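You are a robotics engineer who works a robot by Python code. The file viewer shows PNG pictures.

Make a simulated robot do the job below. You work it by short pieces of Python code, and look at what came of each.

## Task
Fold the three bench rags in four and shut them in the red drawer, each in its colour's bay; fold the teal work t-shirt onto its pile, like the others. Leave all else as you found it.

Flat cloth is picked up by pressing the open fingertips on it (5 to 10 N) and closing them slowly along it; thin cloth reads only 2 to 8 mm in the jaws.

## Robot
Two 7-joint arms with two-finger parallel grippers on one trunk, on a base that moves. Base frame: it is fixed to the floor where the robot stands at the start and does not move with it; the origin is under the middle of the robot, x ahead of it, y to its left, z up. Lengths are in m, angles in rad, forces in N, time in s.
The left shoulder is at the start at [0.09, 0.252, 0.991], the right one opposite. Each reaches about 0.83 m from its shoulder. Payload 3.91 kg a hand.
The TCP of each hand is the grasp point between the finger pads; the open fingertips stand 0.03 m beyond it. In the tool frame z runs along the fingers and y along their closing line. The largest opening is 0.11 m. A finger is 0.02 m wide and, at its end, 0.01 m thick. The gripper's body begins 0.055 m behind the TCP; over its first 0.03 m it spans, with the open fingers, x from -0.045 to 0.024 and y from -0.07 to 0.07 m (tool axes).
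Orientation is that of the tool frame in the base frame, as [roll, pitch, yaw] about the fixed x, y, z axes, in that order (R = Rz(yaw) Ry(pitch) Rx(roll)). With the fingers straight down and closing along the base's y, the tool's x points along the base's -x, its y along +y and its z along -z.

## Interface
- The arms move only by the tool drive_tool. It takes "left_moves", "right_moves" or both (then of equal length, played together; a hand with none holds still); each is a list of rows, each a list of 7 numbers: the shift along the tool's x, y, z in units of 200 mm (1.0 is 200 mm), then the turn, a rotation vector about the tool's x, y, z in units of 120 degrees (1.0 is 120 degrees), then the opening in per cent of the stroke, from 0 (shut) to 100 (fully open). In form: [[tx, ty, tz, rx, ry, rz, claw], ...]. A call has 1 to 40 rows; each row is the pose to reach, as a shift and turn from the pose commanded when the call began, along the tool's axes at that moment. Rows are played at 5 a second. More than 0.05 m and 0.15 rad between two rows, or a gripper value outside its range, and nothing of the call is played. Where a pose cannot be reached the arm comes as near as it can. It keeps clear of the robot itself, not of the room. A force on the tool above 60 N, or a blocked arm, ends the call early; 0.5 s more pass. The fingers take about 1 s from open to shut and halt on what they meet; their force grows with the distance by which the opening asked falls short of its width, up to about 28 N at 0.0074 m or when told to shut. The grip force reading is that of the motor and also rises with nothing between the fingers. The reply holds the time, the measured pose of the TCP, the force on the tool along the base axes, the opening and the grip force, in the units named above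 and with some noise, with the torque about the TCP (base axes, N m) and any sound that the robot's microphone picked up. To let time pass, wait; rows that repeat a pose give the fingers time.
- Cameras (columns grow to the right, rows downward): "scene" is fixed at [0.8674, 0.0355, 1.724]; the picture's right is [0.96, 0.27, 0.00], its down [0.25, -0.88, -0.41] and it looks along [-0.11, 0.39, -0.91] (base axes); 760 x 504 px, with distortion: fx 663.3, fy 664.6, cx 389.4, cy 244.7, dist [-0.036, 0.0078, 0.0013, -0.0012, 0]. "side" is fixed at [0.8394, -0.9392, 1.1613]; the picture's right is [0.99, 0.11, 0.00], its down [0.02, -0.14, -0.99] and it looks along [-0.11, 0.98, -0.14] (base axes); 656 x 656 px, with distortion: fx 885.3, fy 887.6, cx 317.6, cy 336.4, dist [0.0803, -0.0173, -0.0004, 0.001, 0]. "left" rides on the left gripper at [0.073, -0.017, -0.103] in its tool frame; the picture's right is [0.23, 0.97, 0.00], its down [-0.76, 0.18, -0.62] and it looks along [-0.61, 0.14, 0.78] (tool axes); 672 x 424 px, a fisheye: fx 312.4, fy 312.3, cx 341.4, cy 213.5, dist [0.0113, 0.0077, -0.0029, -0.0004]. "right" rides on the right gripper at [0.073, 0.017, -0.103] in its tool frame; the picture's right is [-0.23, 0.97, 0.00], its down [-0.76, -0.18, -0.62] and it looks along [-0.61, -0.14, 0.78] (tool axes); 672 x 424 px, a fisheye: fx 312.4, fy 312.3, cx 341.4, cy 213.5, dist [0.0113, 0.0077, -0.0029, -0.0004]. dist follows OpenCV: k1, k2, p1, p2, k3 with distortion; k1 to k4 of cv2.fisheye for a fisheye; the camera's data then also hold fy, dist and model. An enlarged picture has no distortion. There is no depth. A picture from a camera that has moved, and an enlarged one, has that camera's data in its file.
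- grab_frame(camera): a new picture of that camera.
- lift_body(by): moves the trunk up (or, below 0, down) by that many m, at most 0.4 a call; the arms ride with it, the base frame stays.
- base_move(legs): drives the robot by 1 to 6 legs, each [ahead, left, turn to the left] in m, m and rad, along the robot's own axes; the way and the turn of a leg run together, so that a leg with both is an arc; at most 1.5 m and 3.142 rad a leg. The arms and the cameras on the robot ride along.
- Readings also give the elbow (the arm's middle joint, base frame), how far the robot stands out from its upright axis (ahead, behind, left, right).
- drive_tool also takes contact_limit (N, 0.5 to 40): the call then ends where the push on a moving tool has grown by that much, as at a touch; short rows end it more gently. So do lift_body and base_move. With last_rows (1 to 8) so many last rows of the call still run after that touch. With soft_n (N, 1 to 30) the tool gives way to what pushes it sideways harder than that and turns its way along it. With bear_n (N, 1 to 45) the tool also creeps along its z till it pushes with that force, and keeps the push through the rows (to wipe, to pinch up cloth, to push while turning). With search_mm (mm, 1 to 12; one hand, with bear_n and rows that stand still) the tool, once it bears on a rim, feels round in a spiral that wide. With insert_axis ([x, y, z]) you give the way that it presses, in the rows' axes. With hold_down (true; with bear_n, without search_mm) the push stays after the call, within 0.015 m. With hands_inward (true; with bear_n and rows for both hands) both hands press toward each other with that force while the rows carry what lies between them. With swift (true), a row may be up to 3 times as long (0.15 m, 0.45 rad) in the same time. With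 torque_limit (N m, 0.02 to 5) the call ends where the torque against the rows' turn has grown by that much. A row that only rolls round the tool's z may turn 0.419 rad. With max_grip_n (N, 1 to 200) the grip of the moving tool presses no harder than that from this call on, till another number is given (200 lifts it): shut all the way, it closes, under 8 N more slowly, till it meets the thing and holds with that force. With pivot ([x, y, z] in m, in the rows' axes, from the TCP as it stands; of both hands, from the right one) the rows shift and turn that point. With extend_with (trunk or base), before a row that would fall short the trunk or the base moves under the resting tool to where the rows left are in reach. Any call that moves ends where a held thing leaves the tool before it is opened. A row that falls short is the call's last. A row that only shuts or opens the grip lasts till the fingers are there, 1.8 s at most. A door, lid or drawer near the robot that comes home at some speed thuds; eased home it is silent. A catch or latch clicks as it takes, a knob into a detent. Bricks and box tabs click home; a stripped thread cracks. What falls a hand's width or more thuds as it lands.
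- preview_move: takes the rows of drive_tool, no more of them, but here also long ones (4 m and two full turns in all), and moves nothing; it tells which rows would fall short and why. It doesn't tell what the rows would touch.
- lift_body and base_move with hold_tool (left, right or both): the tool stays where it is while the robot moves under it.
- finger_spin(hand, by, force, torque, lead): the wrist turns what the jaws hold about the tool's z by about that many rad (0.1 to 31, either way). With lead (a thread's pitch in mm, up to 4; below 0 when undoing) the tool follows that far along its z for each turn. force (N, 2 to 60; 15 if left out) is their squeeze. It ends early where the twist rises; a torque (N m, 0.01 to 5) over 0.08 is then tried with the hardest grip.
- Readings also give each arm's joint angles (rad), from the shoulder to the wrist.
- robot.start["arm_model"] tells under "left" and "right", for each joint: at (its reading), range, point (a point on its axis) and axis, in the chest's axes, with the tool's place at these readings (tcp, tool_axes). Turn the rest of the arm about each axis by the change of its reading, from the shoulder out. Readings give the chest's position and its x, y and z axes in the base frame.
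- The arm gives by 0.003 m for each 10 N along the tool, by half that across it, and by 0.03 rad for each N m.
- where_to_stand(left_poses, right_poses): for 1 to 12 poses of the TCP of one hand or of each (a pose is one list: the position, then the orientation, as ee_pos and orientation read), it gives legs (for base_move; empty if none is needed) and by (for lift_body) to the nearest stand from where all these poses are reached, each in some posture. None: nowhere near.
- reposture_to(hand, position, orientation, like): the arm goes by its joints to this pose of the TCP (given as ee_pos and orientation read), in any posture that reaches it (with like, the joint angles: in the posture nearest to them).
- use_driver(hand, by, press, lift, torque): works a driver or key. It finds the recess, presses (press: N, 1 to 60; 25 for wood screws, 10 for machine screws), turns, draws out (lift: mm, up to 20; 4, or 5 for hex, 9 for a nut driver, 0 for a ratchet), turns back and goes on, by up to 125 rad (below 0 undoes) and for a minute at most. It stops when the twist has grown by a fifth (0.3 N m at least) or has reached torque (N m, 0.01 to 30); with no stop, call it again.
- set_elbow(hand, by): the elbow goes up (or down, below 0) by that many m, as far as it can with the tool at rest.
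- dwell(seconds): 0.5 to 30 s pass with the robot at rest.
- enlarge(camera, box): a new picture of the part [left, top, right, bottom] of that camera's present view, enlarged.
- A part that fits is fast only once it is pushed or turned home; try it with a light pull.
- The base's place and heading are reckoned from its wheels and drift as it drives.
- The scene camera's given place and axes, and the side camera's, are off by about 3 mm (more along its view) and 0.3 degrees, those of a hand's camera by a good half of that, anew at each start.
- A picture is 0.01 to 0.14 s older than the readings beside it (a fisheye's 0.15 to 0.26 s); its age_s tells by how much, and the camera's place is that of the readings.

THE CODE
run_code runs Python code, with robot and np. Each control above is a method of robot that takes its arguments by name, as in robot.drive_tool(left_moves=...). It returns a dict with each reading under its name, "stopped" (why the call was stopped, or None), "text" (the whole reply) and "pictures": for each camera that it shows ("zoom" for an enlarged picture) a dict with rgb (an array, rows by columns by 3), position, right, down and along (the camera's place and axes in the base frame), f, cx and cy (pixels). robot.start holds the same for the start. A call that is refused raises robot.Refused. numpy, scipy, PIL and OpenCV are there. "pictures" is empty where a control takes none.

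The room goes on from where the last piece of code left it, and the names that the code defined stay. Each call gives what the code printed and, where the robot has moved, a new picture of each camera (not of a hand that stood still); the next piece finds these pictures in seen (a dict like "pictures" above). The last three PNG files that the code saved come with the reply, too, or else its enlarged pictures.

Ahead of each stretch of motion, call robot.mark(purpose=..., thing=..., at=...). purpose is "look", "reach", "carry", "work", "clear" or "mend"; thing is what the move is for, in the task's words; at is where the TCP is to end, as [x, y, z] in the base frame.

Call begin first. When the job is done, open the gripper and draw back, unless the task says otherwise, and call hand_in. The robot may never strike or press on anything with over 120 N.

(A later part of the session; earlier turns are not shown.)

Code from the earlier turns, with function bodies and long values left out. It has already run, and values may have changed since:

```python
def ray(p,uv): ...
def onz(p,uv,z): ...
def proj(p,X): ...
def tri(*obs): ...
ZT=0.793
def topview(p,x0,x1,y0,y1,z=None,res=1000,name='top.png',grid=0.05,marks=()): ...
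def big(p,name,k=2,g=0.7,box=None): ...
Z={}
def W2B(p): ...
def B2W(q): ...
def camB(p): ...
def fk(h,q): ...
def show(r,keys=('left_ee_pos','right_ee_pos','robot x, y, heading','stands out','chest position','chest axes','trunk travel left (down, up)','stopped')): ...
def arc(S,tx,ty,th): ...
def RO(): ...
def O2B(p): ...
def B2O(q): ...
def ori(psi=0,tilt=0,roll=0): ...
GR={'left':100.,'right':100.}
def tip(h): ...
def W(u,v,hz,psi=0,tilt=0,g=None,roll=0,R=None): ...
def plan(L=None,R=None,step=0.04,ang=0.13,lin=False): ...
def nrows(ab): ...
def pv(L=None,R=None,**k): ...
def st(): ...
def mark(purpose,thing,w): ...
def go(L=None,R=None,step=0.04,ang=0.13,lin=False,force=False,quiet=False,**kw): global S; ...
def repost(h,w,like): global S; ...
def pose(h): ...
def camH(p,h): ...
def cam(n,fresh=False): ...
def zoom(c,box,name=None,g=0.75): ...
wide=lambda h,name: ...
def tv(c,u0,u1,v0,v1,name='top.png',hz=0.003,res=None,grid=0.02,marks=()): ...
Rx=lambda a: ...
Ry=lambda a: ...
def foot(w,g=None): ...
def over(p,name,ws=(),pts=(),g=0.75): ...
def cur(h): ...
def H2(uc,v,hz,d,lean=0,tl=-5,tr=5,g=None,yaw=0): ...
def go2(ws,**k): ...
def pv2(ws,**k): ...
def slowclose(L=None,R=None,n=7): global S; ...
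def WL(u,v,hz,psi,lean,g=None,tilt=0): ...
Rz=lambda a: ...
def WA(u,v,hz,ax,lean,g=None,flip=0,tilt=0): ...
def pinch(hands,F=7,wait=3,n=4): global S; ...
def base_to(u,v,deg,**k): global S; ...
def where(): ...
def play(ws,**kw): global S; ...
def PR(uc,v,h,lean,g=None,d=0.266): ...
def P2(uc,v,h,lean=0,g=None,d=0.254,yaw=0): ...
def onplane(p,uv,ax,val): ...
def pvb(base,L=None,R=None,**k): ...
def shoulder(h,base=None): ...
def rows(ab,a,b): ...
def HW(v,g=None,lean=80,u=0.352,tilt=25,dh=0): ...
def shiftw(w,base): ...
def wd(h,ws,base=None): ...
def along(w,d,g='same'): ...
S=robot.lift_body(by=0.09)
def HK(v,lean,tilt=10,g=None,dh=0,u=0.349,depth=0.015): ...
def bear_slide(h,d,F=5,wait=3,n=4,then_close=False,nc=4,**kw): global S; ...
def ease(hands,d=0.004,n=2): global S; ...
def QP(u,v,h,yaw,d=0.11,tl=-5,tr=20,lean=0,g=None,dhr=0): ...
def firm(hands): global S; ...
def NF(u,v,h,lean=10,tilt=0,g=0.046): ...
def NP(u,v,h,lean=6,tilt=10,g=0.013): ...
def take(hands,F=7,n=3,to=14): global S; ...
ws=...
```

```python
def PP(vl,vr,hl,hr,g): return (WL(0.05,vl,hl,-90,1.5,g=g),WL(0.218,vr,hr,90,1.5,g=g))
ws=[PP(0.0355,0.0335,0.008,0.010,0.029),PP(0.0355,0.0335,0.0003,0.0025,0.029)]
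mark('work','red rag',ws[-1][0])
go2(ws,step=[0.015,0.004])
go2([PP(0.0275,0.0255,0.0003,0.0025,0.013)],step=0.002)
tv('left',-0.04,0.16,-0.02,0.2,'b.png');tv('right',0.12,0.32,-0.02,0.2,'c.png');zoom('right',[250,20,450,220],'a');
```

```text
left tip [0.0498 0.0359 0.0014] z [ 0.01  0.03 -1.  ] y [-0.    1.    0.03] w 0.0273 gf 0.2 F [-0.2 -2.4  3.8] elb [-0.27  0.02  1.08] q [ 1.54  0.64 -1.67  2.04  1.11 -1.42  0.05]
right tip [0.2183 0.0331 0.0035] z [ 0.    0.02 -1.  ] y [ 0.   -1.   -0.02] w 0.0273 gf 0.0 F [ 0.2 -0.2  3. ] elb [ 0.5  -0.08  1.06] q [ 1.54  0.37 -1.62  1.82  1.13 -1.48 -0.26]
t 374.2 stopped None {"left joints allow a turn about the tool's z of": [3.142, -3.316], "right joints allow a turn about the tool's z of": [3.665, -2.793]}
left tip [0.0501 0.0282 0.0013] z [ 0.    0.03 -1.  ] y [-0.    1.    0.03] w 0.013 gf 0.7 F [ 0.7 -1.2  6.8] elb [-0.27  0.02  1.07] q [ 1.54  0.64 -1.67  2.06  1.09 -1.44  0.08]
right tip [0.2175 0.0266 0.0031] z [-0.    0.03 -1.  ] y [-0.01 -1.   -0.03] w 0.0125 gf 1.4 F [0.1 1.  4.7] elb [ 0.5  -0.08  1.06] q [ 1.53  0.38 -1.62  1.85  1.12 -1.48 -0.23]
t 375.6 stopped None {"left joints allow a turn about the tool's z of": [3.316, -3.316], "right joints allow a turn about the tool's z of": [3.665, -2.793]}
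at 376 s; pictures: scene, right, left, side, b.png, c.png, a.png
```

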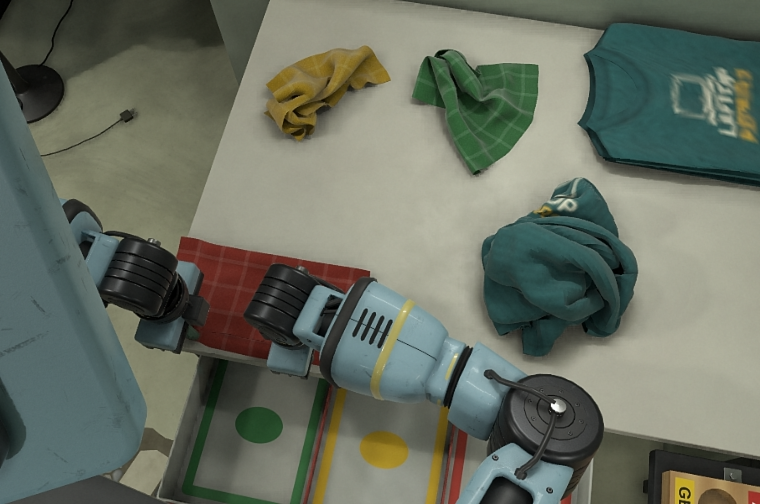

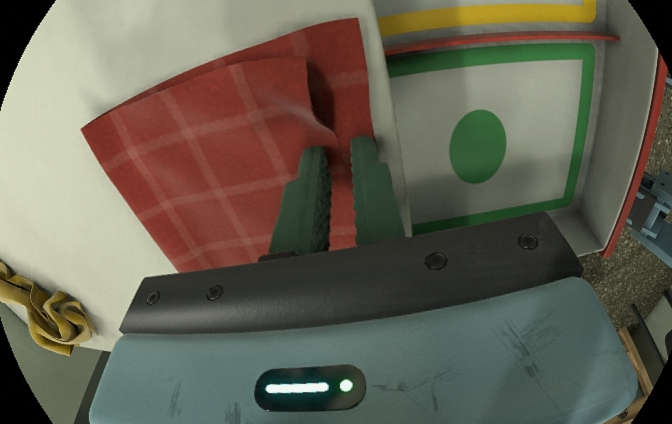

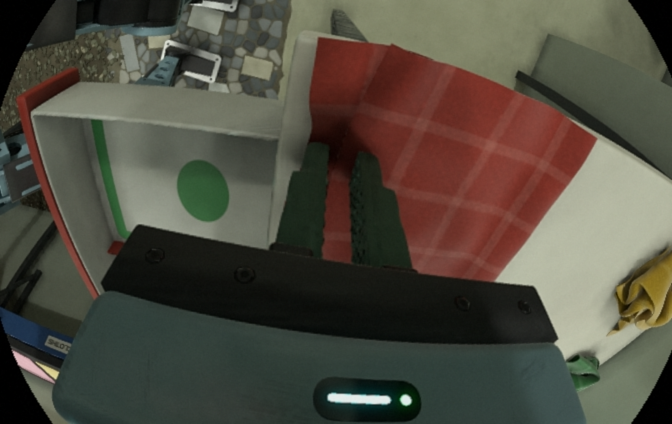

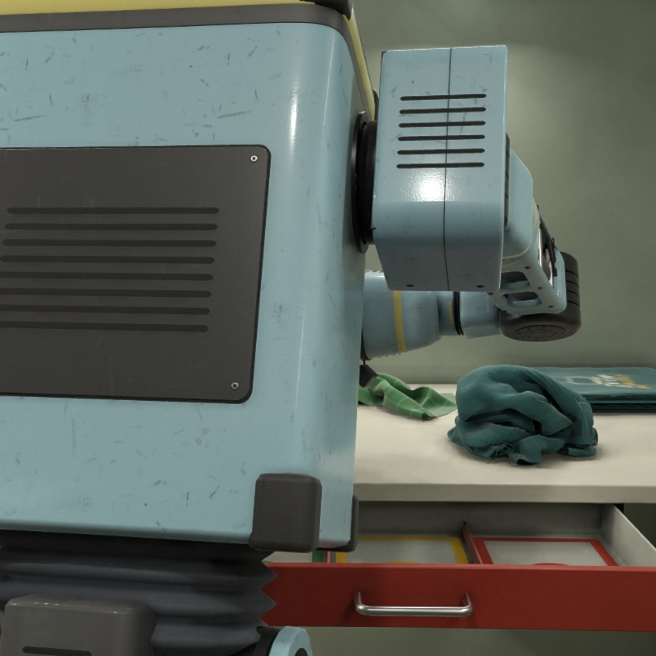

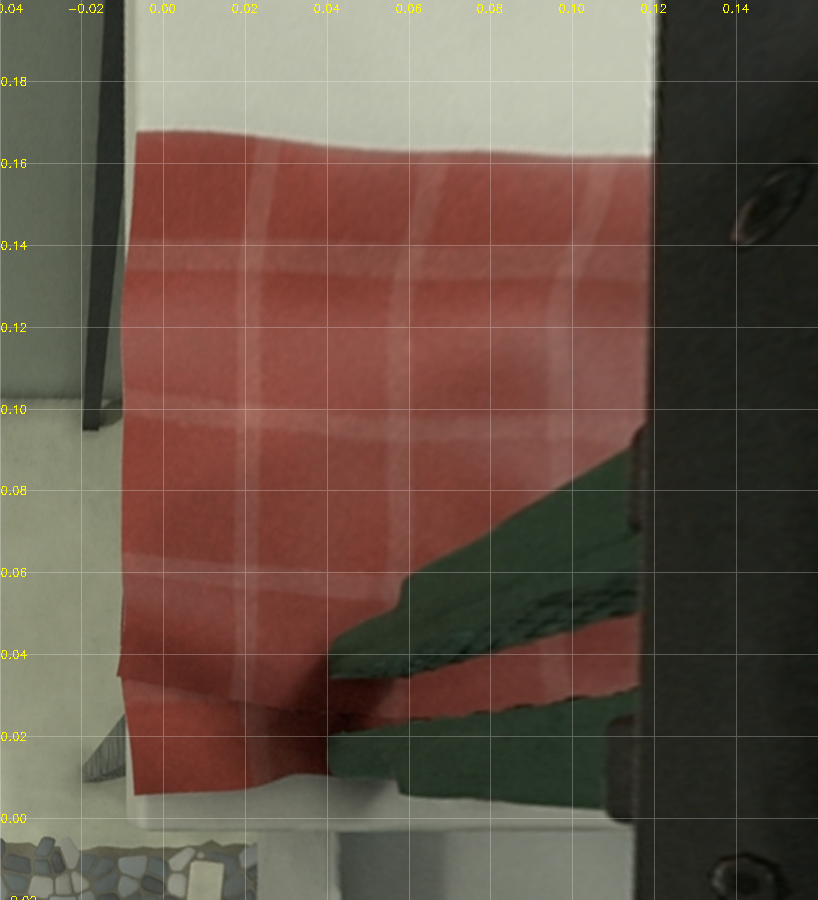

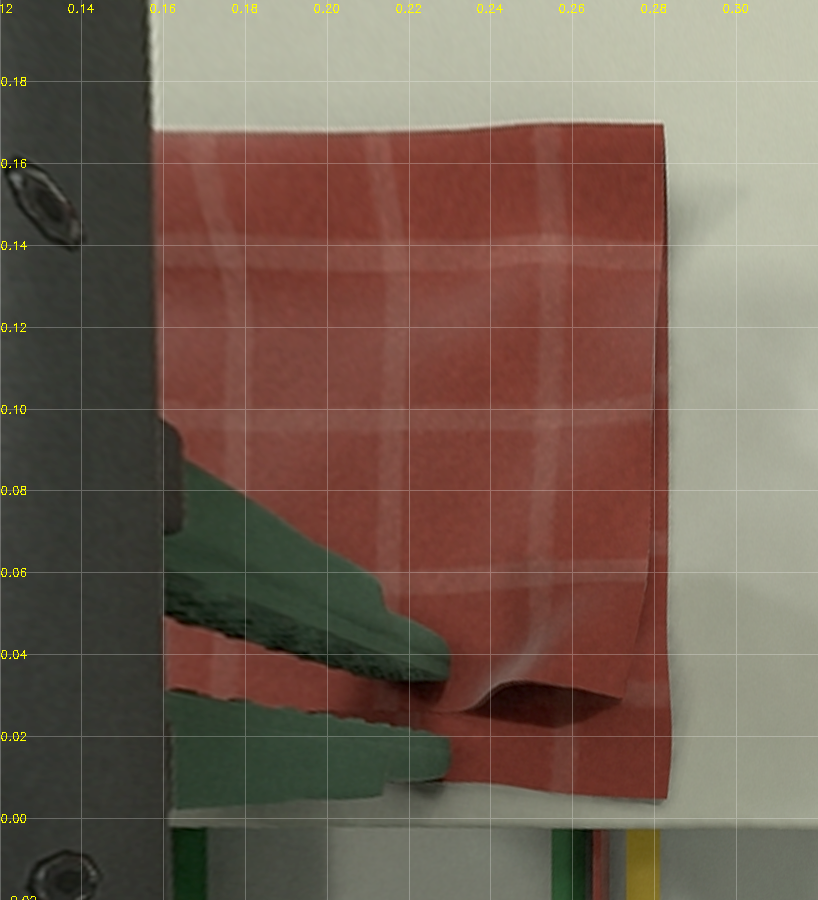

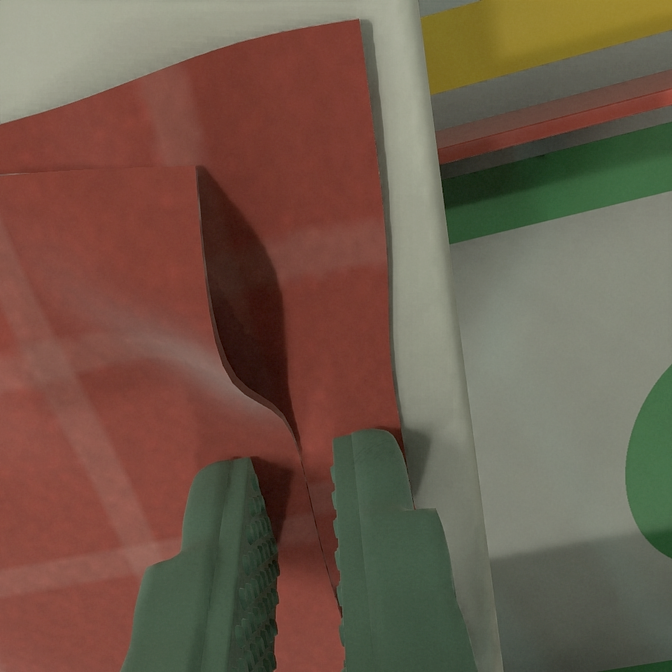

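```python
L=[WL(0.05,0.028,0.03,-92,1,g=0.02),W(0.04,0.10,0.06,-125,0,g=0.044),W(0.09,0.155,0.06,-160,0),W(0.137,0.155,0.045,-180,0)]
R=[WL(0.218,0.026,0.03,88,2,g=0.02),WL(0.225,0.01,0.05,55,6,g=0.044),WL(0.185,0.0,0.05,22,12),WL(0.137,0.015,0.035,0,12)]
print(pv(L,R))
mark('reach','red rag',L[-1])
go(L,R,step=[0.02,0.04,0.04,0.04])
tv('left',-0.02,0.3,-0.01,0.21,'b.png');tv('right',-0.02,0.3,-0.01,0.21,'c.png');
```

```text
(14, 'every row is in reach')
left tip [0.1366 0.1535 0.0423] z [-0.   -0.01 -1.  ] y [ 1.  0. -0.] w 0.0441 gf 0.0 F [ 0.6 -3.9  2. ] elb [-0.16  0.06  1.12] q [ 1.73  0.32 -1.67  1.46  1.4  -1.4  -1.81]
right tip [0.137  0.0138 0.0335] z [ 0.    0.2  -0.98] y [-1. -0. -0.] w 0.0435 gf 0.0 F [-0.6  0.4 -0.4] elb [ 0.43 -0.09  1.  ] q [ 1.31  0.17 -1.43  1.91  0.78 -1.76  1.42]
t 379.5 stopped None {"left joints allow a turn about the tool's z of": [1.222, -4.887], "right joints allow a turn about the tool's z of": [1.92, -4.887]}
at 380 s; pictures: scene, right, left, side, b.png, c.png
```

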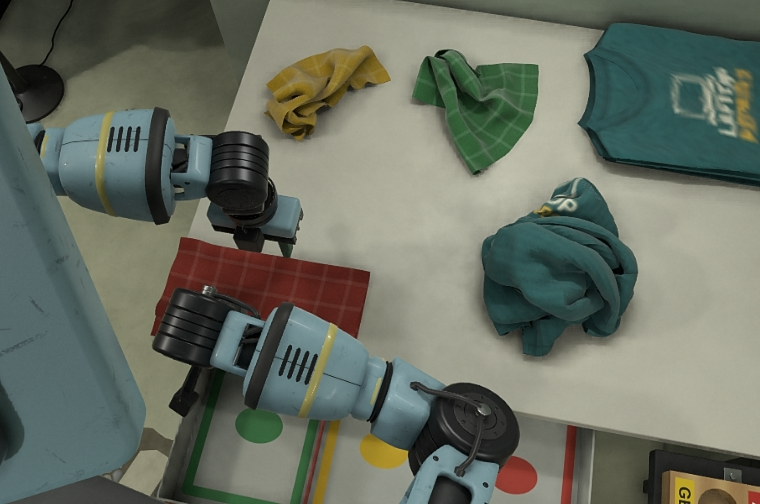

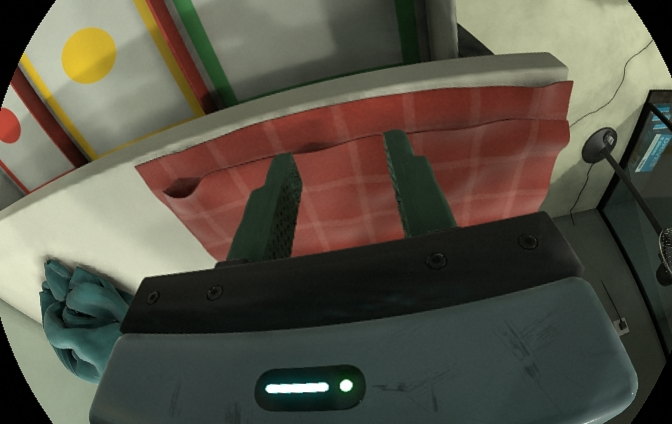

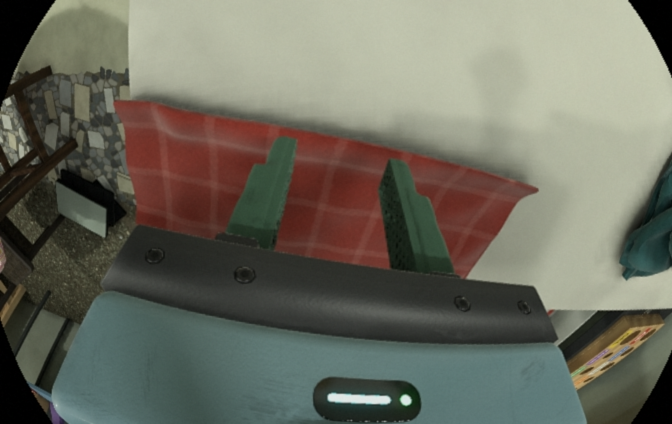

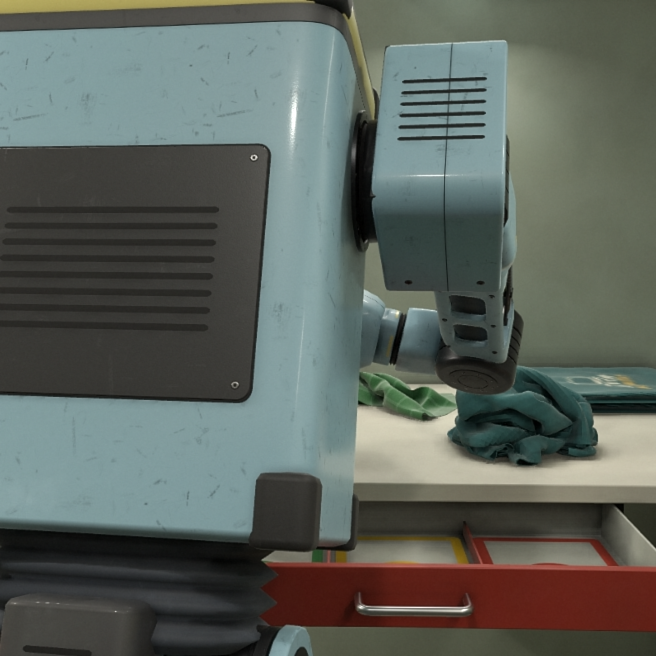

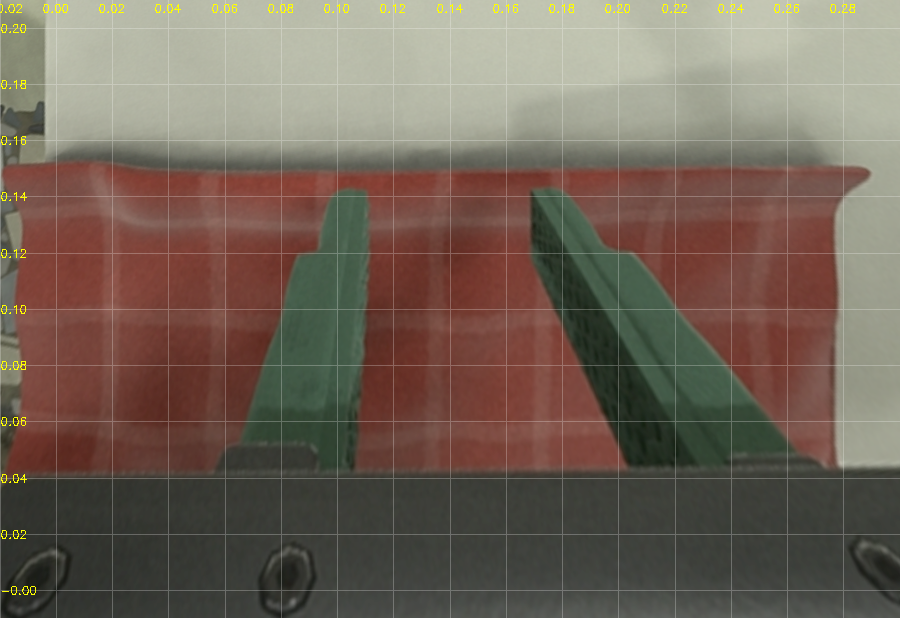

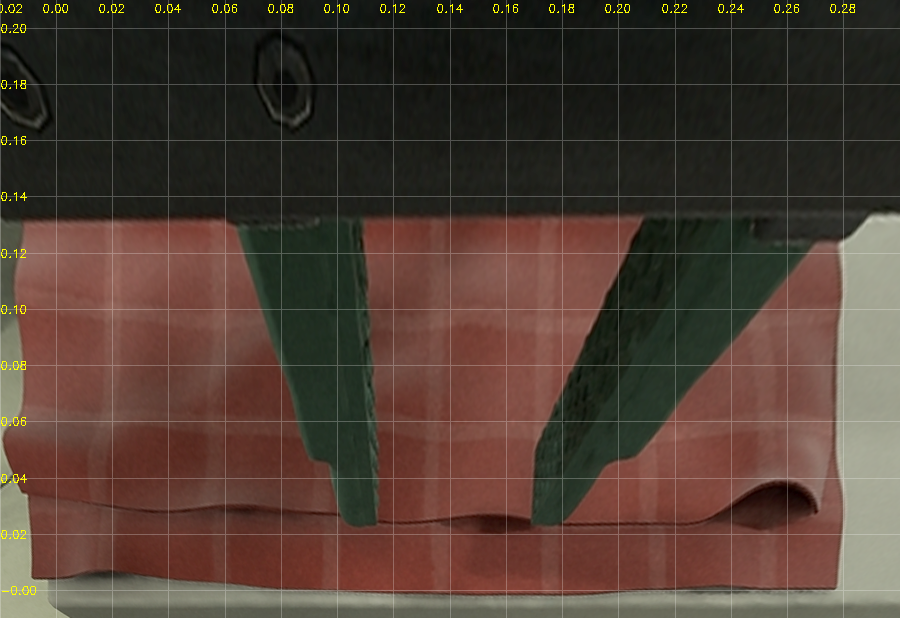

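```python
ws=[(WL(0.1345,0.144,0.012,-180,0,g=0.044),WL(0.134,0.0195,0.014,0,14,g=0.044)),(WL(0.1345,0.144,0.003,-180,0,g=0.044),WL(0.134,0.021,0.0055,0,14,g=0.044))]
mark('reach','red rag',ws[-1][0])
go2(ws,step=[0.02,0.006],quiet=True)
mark('work','red rag',ws[-1][0])
take(['left','right'],F=8)
zoom('right',[260,70,420,200],'a');zoom('left',[270,90,420,210],'b');
```

```text
pressed [('left', 0.0011, 8.4, 0.0148), ('right', 0.0051, 6.2, 0.0142)] 382.7
left tip [0.1344 0.144  0.0018] z [ 0. -0. -1.] y [ 1.   -0.01  0.  ] w 0.0038 gf 28.3 F [ 0.5 -4.   2.2] elb [-0.16  0.05  1.1 ] q [ 1.66  0.32 -1.7   1.46  1.33 -1.34 -1.8 ]
right tip [0.1339 0.0218 0.0054] z [-0.01  0.25 -0.97] y [-1.   -0.    0.01] w 0.0046 gf 6.3 F [-0.8  0.7  2.3] elb [ 0.43 -0.1   0.99] q [ 1.28  0.18 -1.47  1.87  0.69 -1.68  1.4 ]
t 383.5 stopped None {"left joints allow a turn about the tool's z of": [1.222, -5.411], "right joints allow a turn about the tool's z of": [2.269, -4.887]}
at 384 s; pictures: scene, right, left, side, a.png, b.png
```

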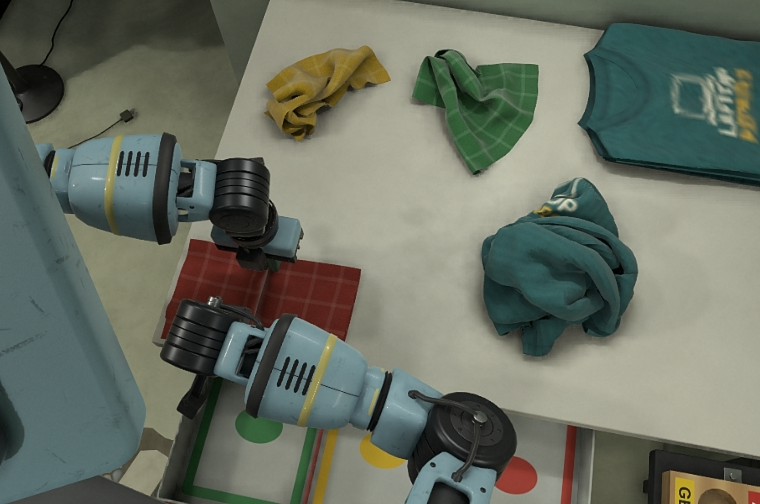

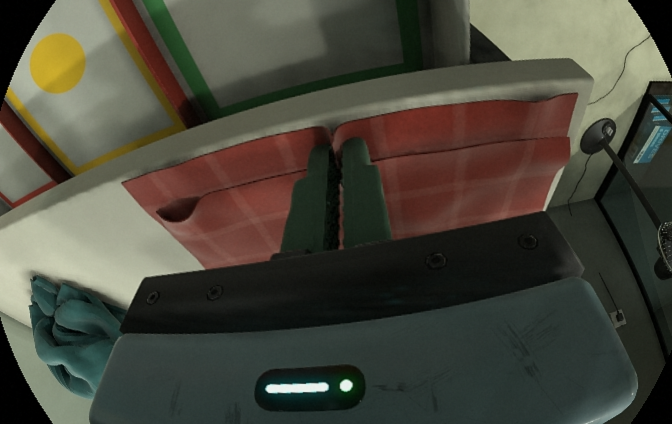

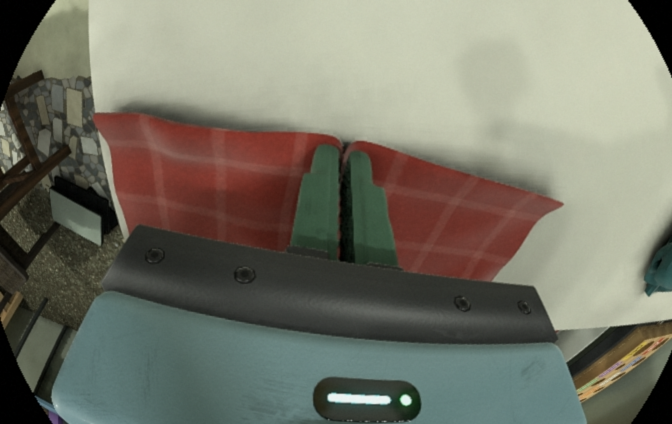

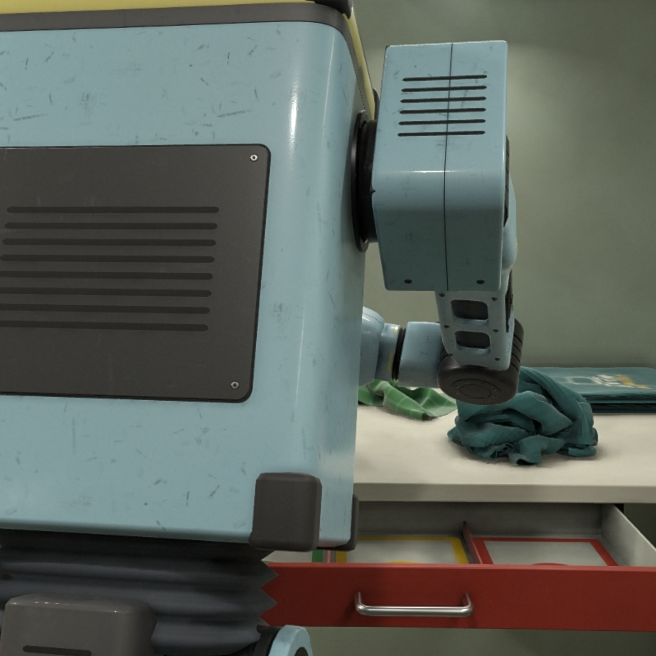

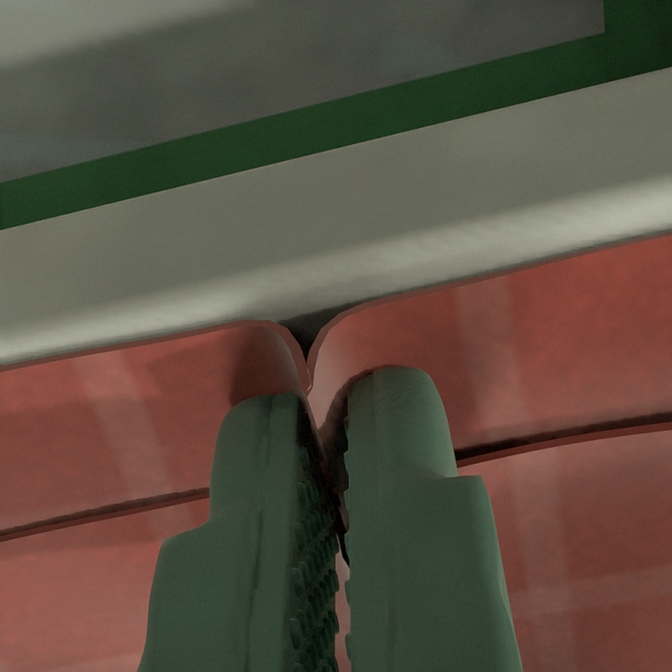

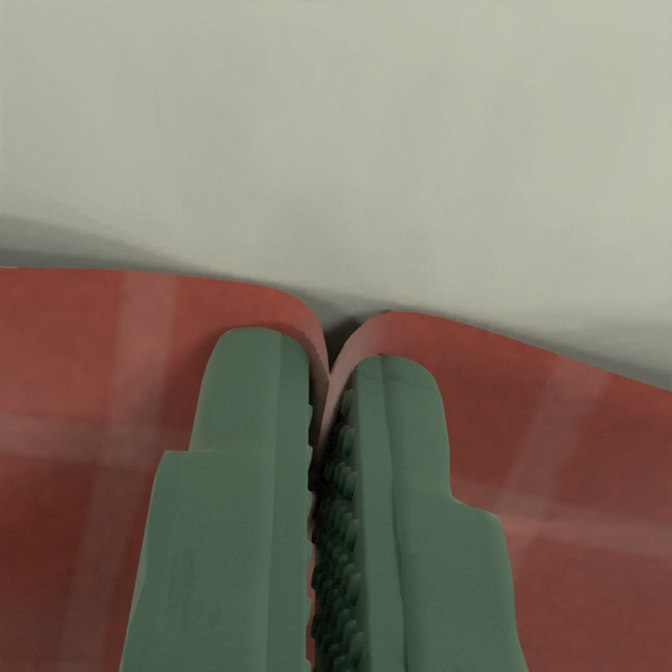

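```python
ws=[QP(0.1342,0.083,0.006,-90,0.122,tl=0,tr=14,dhr=0.004)]
go2(ws,step=0.003,quiet=True)
if firm(['left','right']):
    ws=[QP(0.1342,0.083,0.05,-90,0.122,tl=0,tr=14,dhr=0.003),QP(0.135,0.08,0.11,-90,0.122,tl=0,tr=14,dhr=0.002),QP(0.14,0.075,0.16,-85,0.122,tl=0,tr=14,dhr=0.002)]
    mark('work','red rag',ws[-1][0])
    go2(ws,step=0.025)
zoom('right',[250,20,430,200],'a');zoom('left',[260,20,440,200],'b');zoom('left',[480,200,672,424],'c');
```

```text
shut [('right', 0.0032, 27.9)] 385.1
left tip [0.1356 0.1345 0.1602] z [-0. -0. -1.] y [ 1.    0.08 -0.  ] w 0.0038 gf 28.2 F [ 0.8 -4.   1.3] elb [-0.18  0.06  1.17] q [ 1.89  0.38 -1.54  1.63  1.53 -1.59 -1.63]
right tip [0.1461 0.0142 0.1618] z [-0.02  0.24 -0.97] y [-1.   -0.09  0.  ] w 0.0032 gf 28.2 F [-0.4  0.9 -0.6] elb [ 0.45 -0.04  1.13] q [ 1.75  0.21 -1.46  2.07  1.2  -1.72  1.54]
t 387.0 stopped None {"left joints allow a turn about the tool's z of": [1.222, -4.538], "right joints allow a turn about the tool's z of": [1.571, -4.538]}
at 388 s; pictures: scene, right, left, side, a.png, b.png, c.png
```

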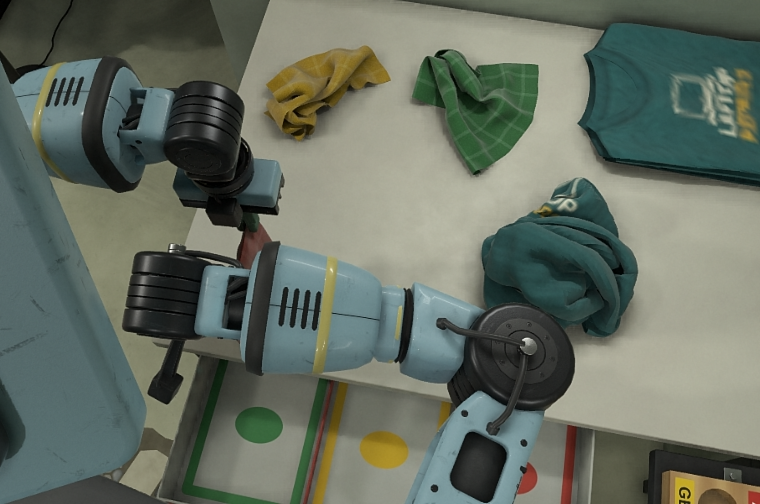

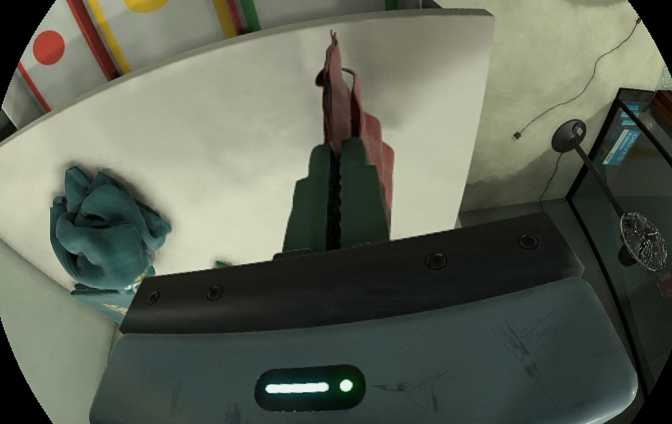

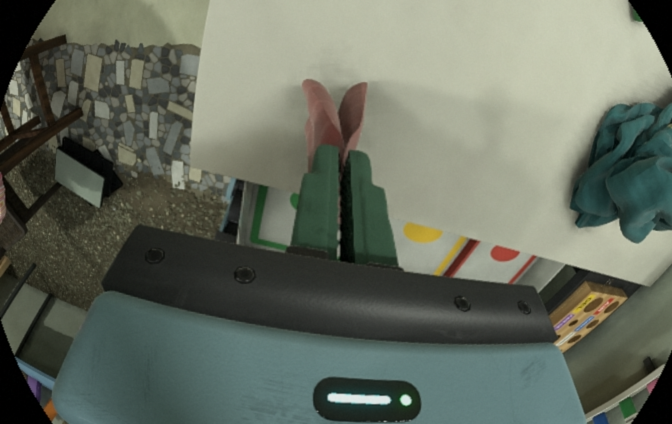

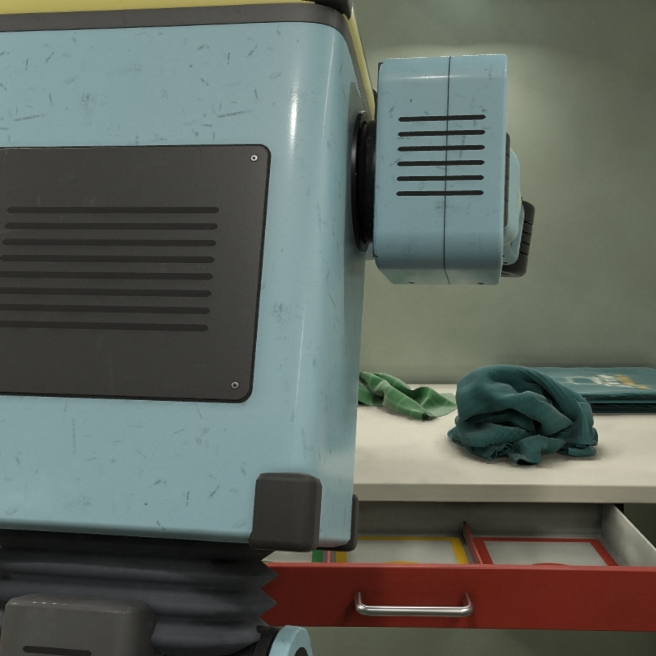

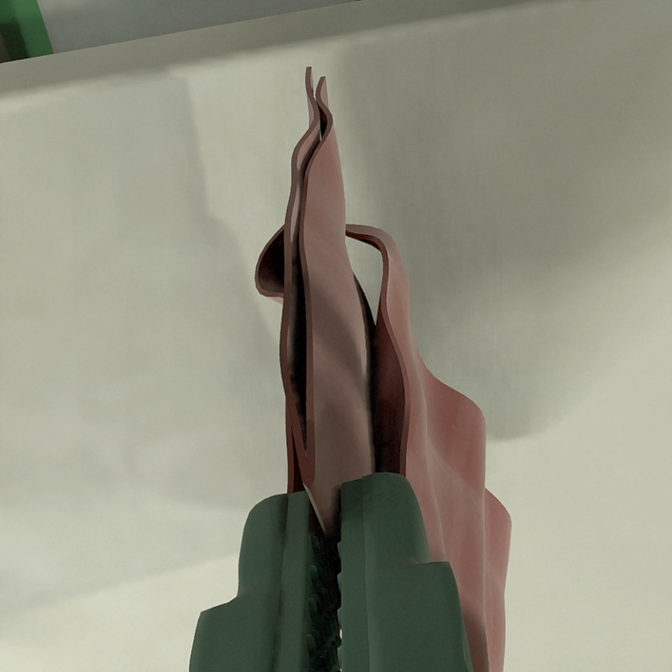

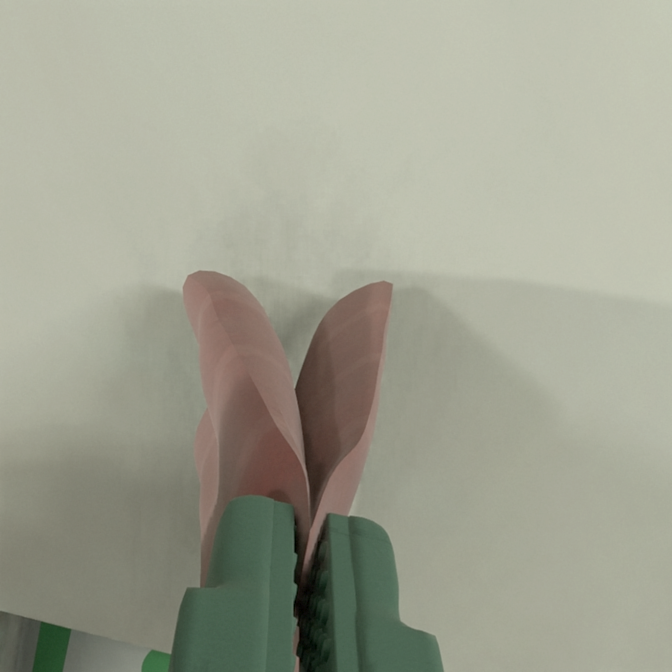

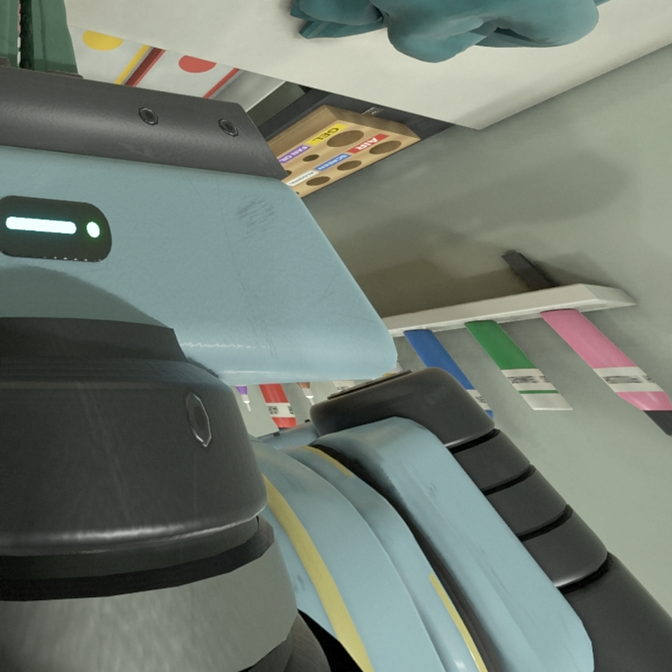

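```python
c=Z['c']
for nm,uv in dict(shelf_end=(634,302),shelf_wall=(590,285),brk=(510,255),sh2=(390,330),tblcorner=(478,128)).items(): print(nm,[onplane(c,uv,0,u) for u in(1.03,0.93)])
s=zoom('scene',[600,430,760,504],'a')
print('box',onz(s,(235,140),0.5).round(3),onz(s,(235,140),0.6).round(3),onz(s,(235,140),0.77).round(3))
def BAY(v,h,lean=0,uc=0.543,g=None,d=0.122,tl=2,tr=11): return QP(uc,v,h,0,d,tl=tl,tr=tr,lean=lean,g=g,dhr=0.002)
for base in[(0.36,-0.58,-15),(0.33,-0.56,-20),(0.40,-0.6,-12)]:
    u,v,d=where();
    rot=[QP(0.15,0.05,0.16,-55,0.122,tl=1,tr=13),QP(0.16,0.02,0.16,-25,0.122,tl=2,tr=11)]
    ws=[BAY(-0.27,0.12),BAY(-0.26,0.05),BAY(-0.2,0.02),BAY(-0.12,-0.025,5),BAY(-0.055,-0.078,12)]
    ws=rot+[(shiftw(a,base),shiftw(b,base)) for a,b in ws]
    print(base,wd('left',[w[0] for w in ws]),wd('right',[w[1] for w in ws]),pv2(ws))
```

```text
shelf_end [array([ 1.03  , -0.0555,  0.2085]), array([ 0.93  , -0.027 ,  0.2177])]
shelf_wall [array([ 1.03  , -0.0747,  0.1883]), array([ 0.93  , -0.0442,  0.1996])]
brk [array([ 1.03  , -0.1185,  0.1441]), array([ 0.93  , -0.0832,  0.1602])]
sh2 [array([ 1.03  , -0.3589,  0.204 ]), array([ 0.93  , -0.2974,  0.2136])]
tblcorner [array([ 1.03  , -0.0066, -0.0132]), array([0.93  , 0.0166, 0.0201])]
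box [0.816 0.072 0.5  ] [0.78  0.051 0.6  ] [0.721 0.014 0.77 ]
(0.36, -0.58, -15) [0.449, 0.396, 0.4, 0.421, 0.462, 0.516, 0.565] [0.346, 0.348, 0.332, 0.36, 0.427, 0.501, 0.561] (20, 'every row is in reach')
(0.33, -0.56, -20) [0.449, 0.396, 0.4, 0.419, 0.456, 0.505, 0.552] [0.346, 0.348, 0.339, 0.367, 0.433, 0.506, 0.566] (21, 'every row is in reach')
(0.4, -0.6, -12) [0.449, 0.396, 0.389, 0.411, 0.457, 0.515, 0.566] [0.346, 0.348, 0.337, 0.366, 0.432, 0.506, 0.566] (20, 'every row is in reach')
at 388 s; pictures: scene, side, a.png
```

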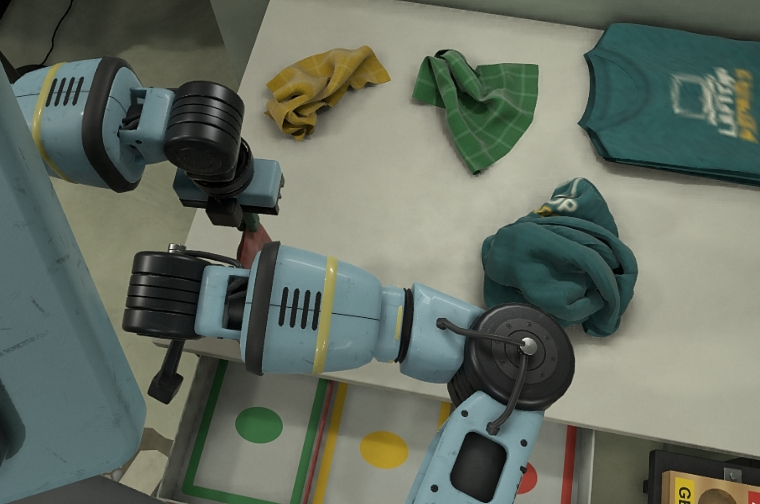

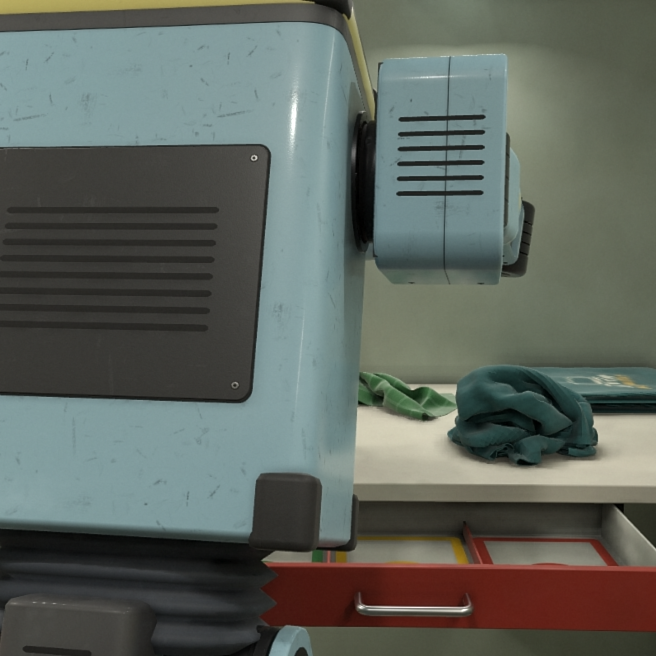

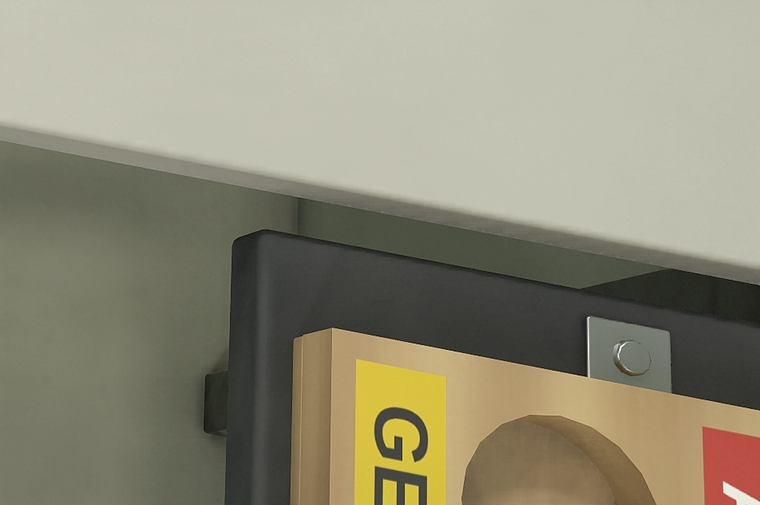

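```python
print(tri((c,(323,105)),(s,(331,328))))
for z in(0.72,0.76,0.8): print(z,onz(s,(331,328),z).round(3),onz(c,(323,105),z).round(3),onz(s,(296,338),z).round(3))
w=BAY(-0.055,-0.078,12)[1];print('cam',(w[0]+w[1]@np.array([0.073,0.017,-0.103])).round(3))
w=BAY(-0.12,-0.025,5)[1];print('cam',(w[0]+w[1]@np.array([0.073,0.017,-0.103])).round(3))
```

```text
(array([ 0.7446, -0.0443,  0.7683]), [0.01, 0.01])
0.72 [ 0.769 -0.028  0.72 ] [ 0.828 -0.089  0.72 ] [ 0.759 -0.033  0.72 ]
0.76 [ 0.754 -0.034  0.76 ] [ 0.75  -0.056  0.76 ] [ 0.744 -0.039  0.76 ]
0.8 [ 0.739 -0.041  0.8  ] [ 0.671 -0.024  0.8  ] [ 0.729 -0.046  0.8  ]
cam [ 0.701 -0.096  0.828]
cam [ 0.701 -0.147  0.885]
at 388 s; pictures: none, as the robot has not moved
```

```python
base=(0.28,-0.57,-23)
st0=BAY(-0.275,0.15);e=(shiftw(st0[0],base),shiftw(st0[1],base))
print([np.round(x[0],3) for x in e])
rot=[QP(0.17,0.04,0.16,-50,0.122,tl=1,tr=13,dhr=0.002),QP(0.22,0.0,0.155,-15,0.122,tl=2,tr=11,dhr=0.002),e]
lay=[BAY(-0.265,0.05),BAY(-0.2,0.02),BAY(-0.12,-0.025,5),BAY(-0.055,-0.078,12)]
print(pv2(rot+[(shiftw(a,base),shiftw(b,base)) for a,b in lay]))
mark('carry','red rag',lay[-1][0])
go2(rot,step=0.035)
eb=O2B(S['right_elbow']);u,v,d=where();eb2=np.array([base[0],base[1],0])+Rz(base[2]-d)@(eb-np.array([u,v,0]));print('elbow then',eb2.round(2))
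if eb2[0]<0.82:
    base_to(*base);st()
```

```text
[array([ 0.23 , -0.029,  0.973]), array([0.355, 0.   , 0.974])]
(24, 'every row is in reach')
left tip [ 0.2329 -0.0283  0.1493] z [ 0.04  0.01 -1.  ] y [-0.23  0.97  0.01] w 0.0035 gf 28.1 F [ 2.8 -1.5  1.2] elb [-0.08  0.06  1.16] q [ 1.84  0.09 -1.55  1.89  1.45 -1.59  0.62]
right tip [ 0.35   -0.0014  0.1515] z [-0.2  -0.04 -0.98] y [ 0.23 -0.97 -0.01] w 0.0029 gf 28.2 F [-2.8 -0.8 -0.3] elb [ 0.64 -0.18  1.15] q [ 1.73  0.91 -1.4   2.13  1.6  -1.49 -0.76]
t 391.6 stopped None {"left joints allow a turn about the tool's z of": [3.491, -2.443], "right joints allow a turn about the tool's z of": [3.665, -2.094]}
elbow then [ 0.84 -0.51  1.15]
at 392 s; pictures: scene, right, left, side
```

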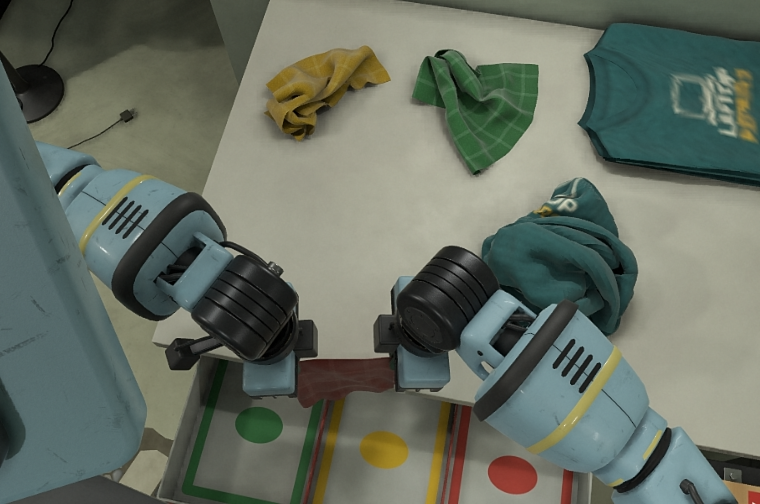

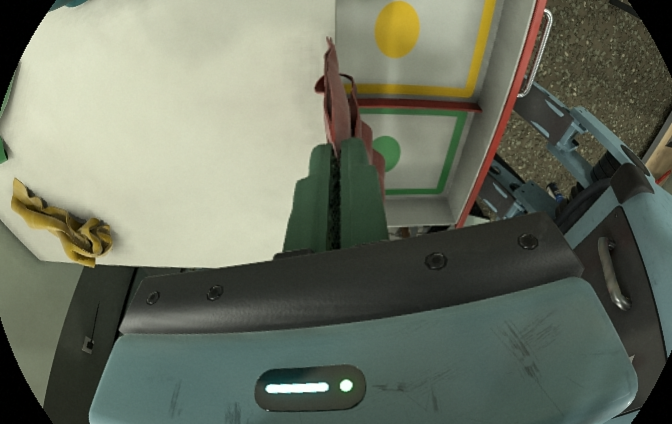

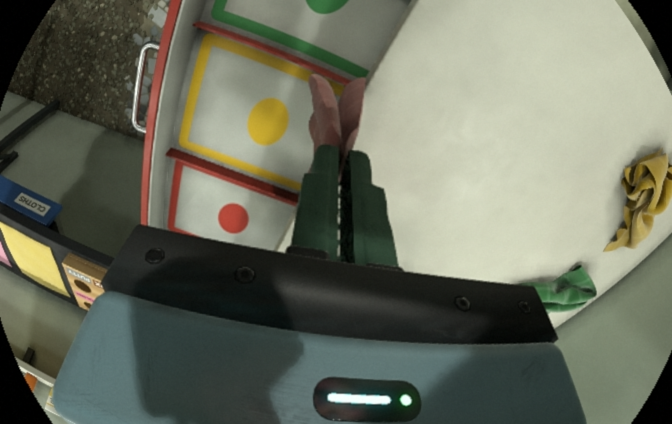

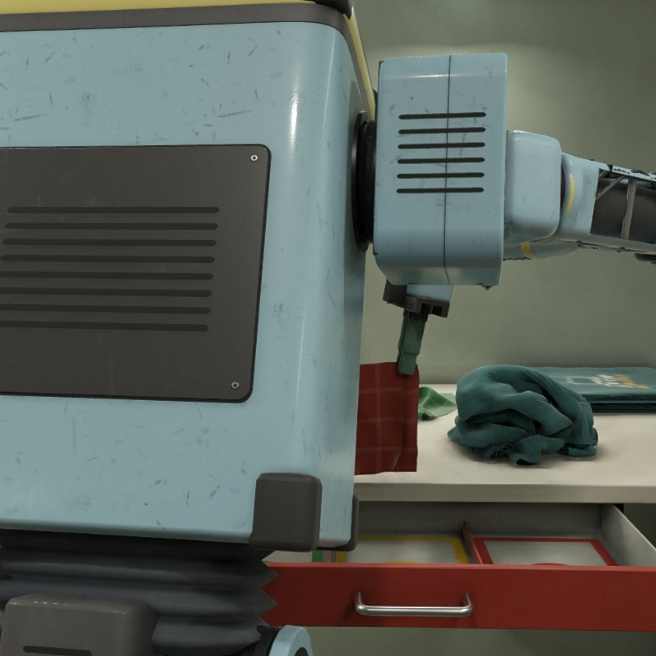

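```python
def BAY(v,h,lean=0,uc=0.543,g=None,d=0.117,tl=1,tr=12): return QP(uc,v,h,0,d,tl=tl,tr=tr,lean=lean,g=g,dhr=0.002)
base=(0.22,-0.56,-26)
lay=[BAY(-0.265,0.10),BAY(-0.26,0.05),BAY(-0.2,0.02),BAY(-0.12,-0.025,5),BAY(-0.055,-0.078,12)]
sh=[(shiftw(a,base),shiftw(b,base)) for a,b in lay]
t=pv2(sh);print(t,wd('left',[w[0] for w in sh]),wd('right',[w[1] for w in sh]))
if 'every' in t[1]:
    base_to(*base);go2(lay[:2],step=0.03)
    tv('left',0.4,0.7,-0.3,0.02,'b.png',hz=-0.092);tv('right',0.4,0.7,-0.3,0.02,'c.png',hz=-0.092)
```

```text
(9, 'every row is in reach') [0.491, 0.503, 0.531, 0.571, 0.612] [0.409, 0.426, 0.487, 0.556, 0.613]
base [  0.218  -0.559 -26.132] None None
left tip [ 0.4849 -0.2612  0.05  ] z [ 0.02  0.   -1.  ] y [0. 1. 0.] w 0.0035 gf 28.9 F [-0.7 -1.7  1.1] elb [ 0.19 -0.13  1.1 ] q [ 1.69 -0.01 -1.67  1.6   1.31 -1.47  0.52]
right tip [ 0.6019 -0.2611  0.052 ] z [-0.21 -0.   -0.98] y [ 0. -1.  0.] w 0.0029 gf 27.9 F [ 0.2 -0.2 -0.2] elb [ 0.78 -0.54  1.11] q [ 1.56  0.88 -1.46  1.89  1.47 -1.36 -1.05]
t 398.0 stopped None {"left joints allow a turn about the tool's z of": [3.491, -2.793], "right joints allow a turn about the tool's z of": [4.014, -1.92]}
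at 399 s; pictures: scene, right, left, side, b.png, c.png
```

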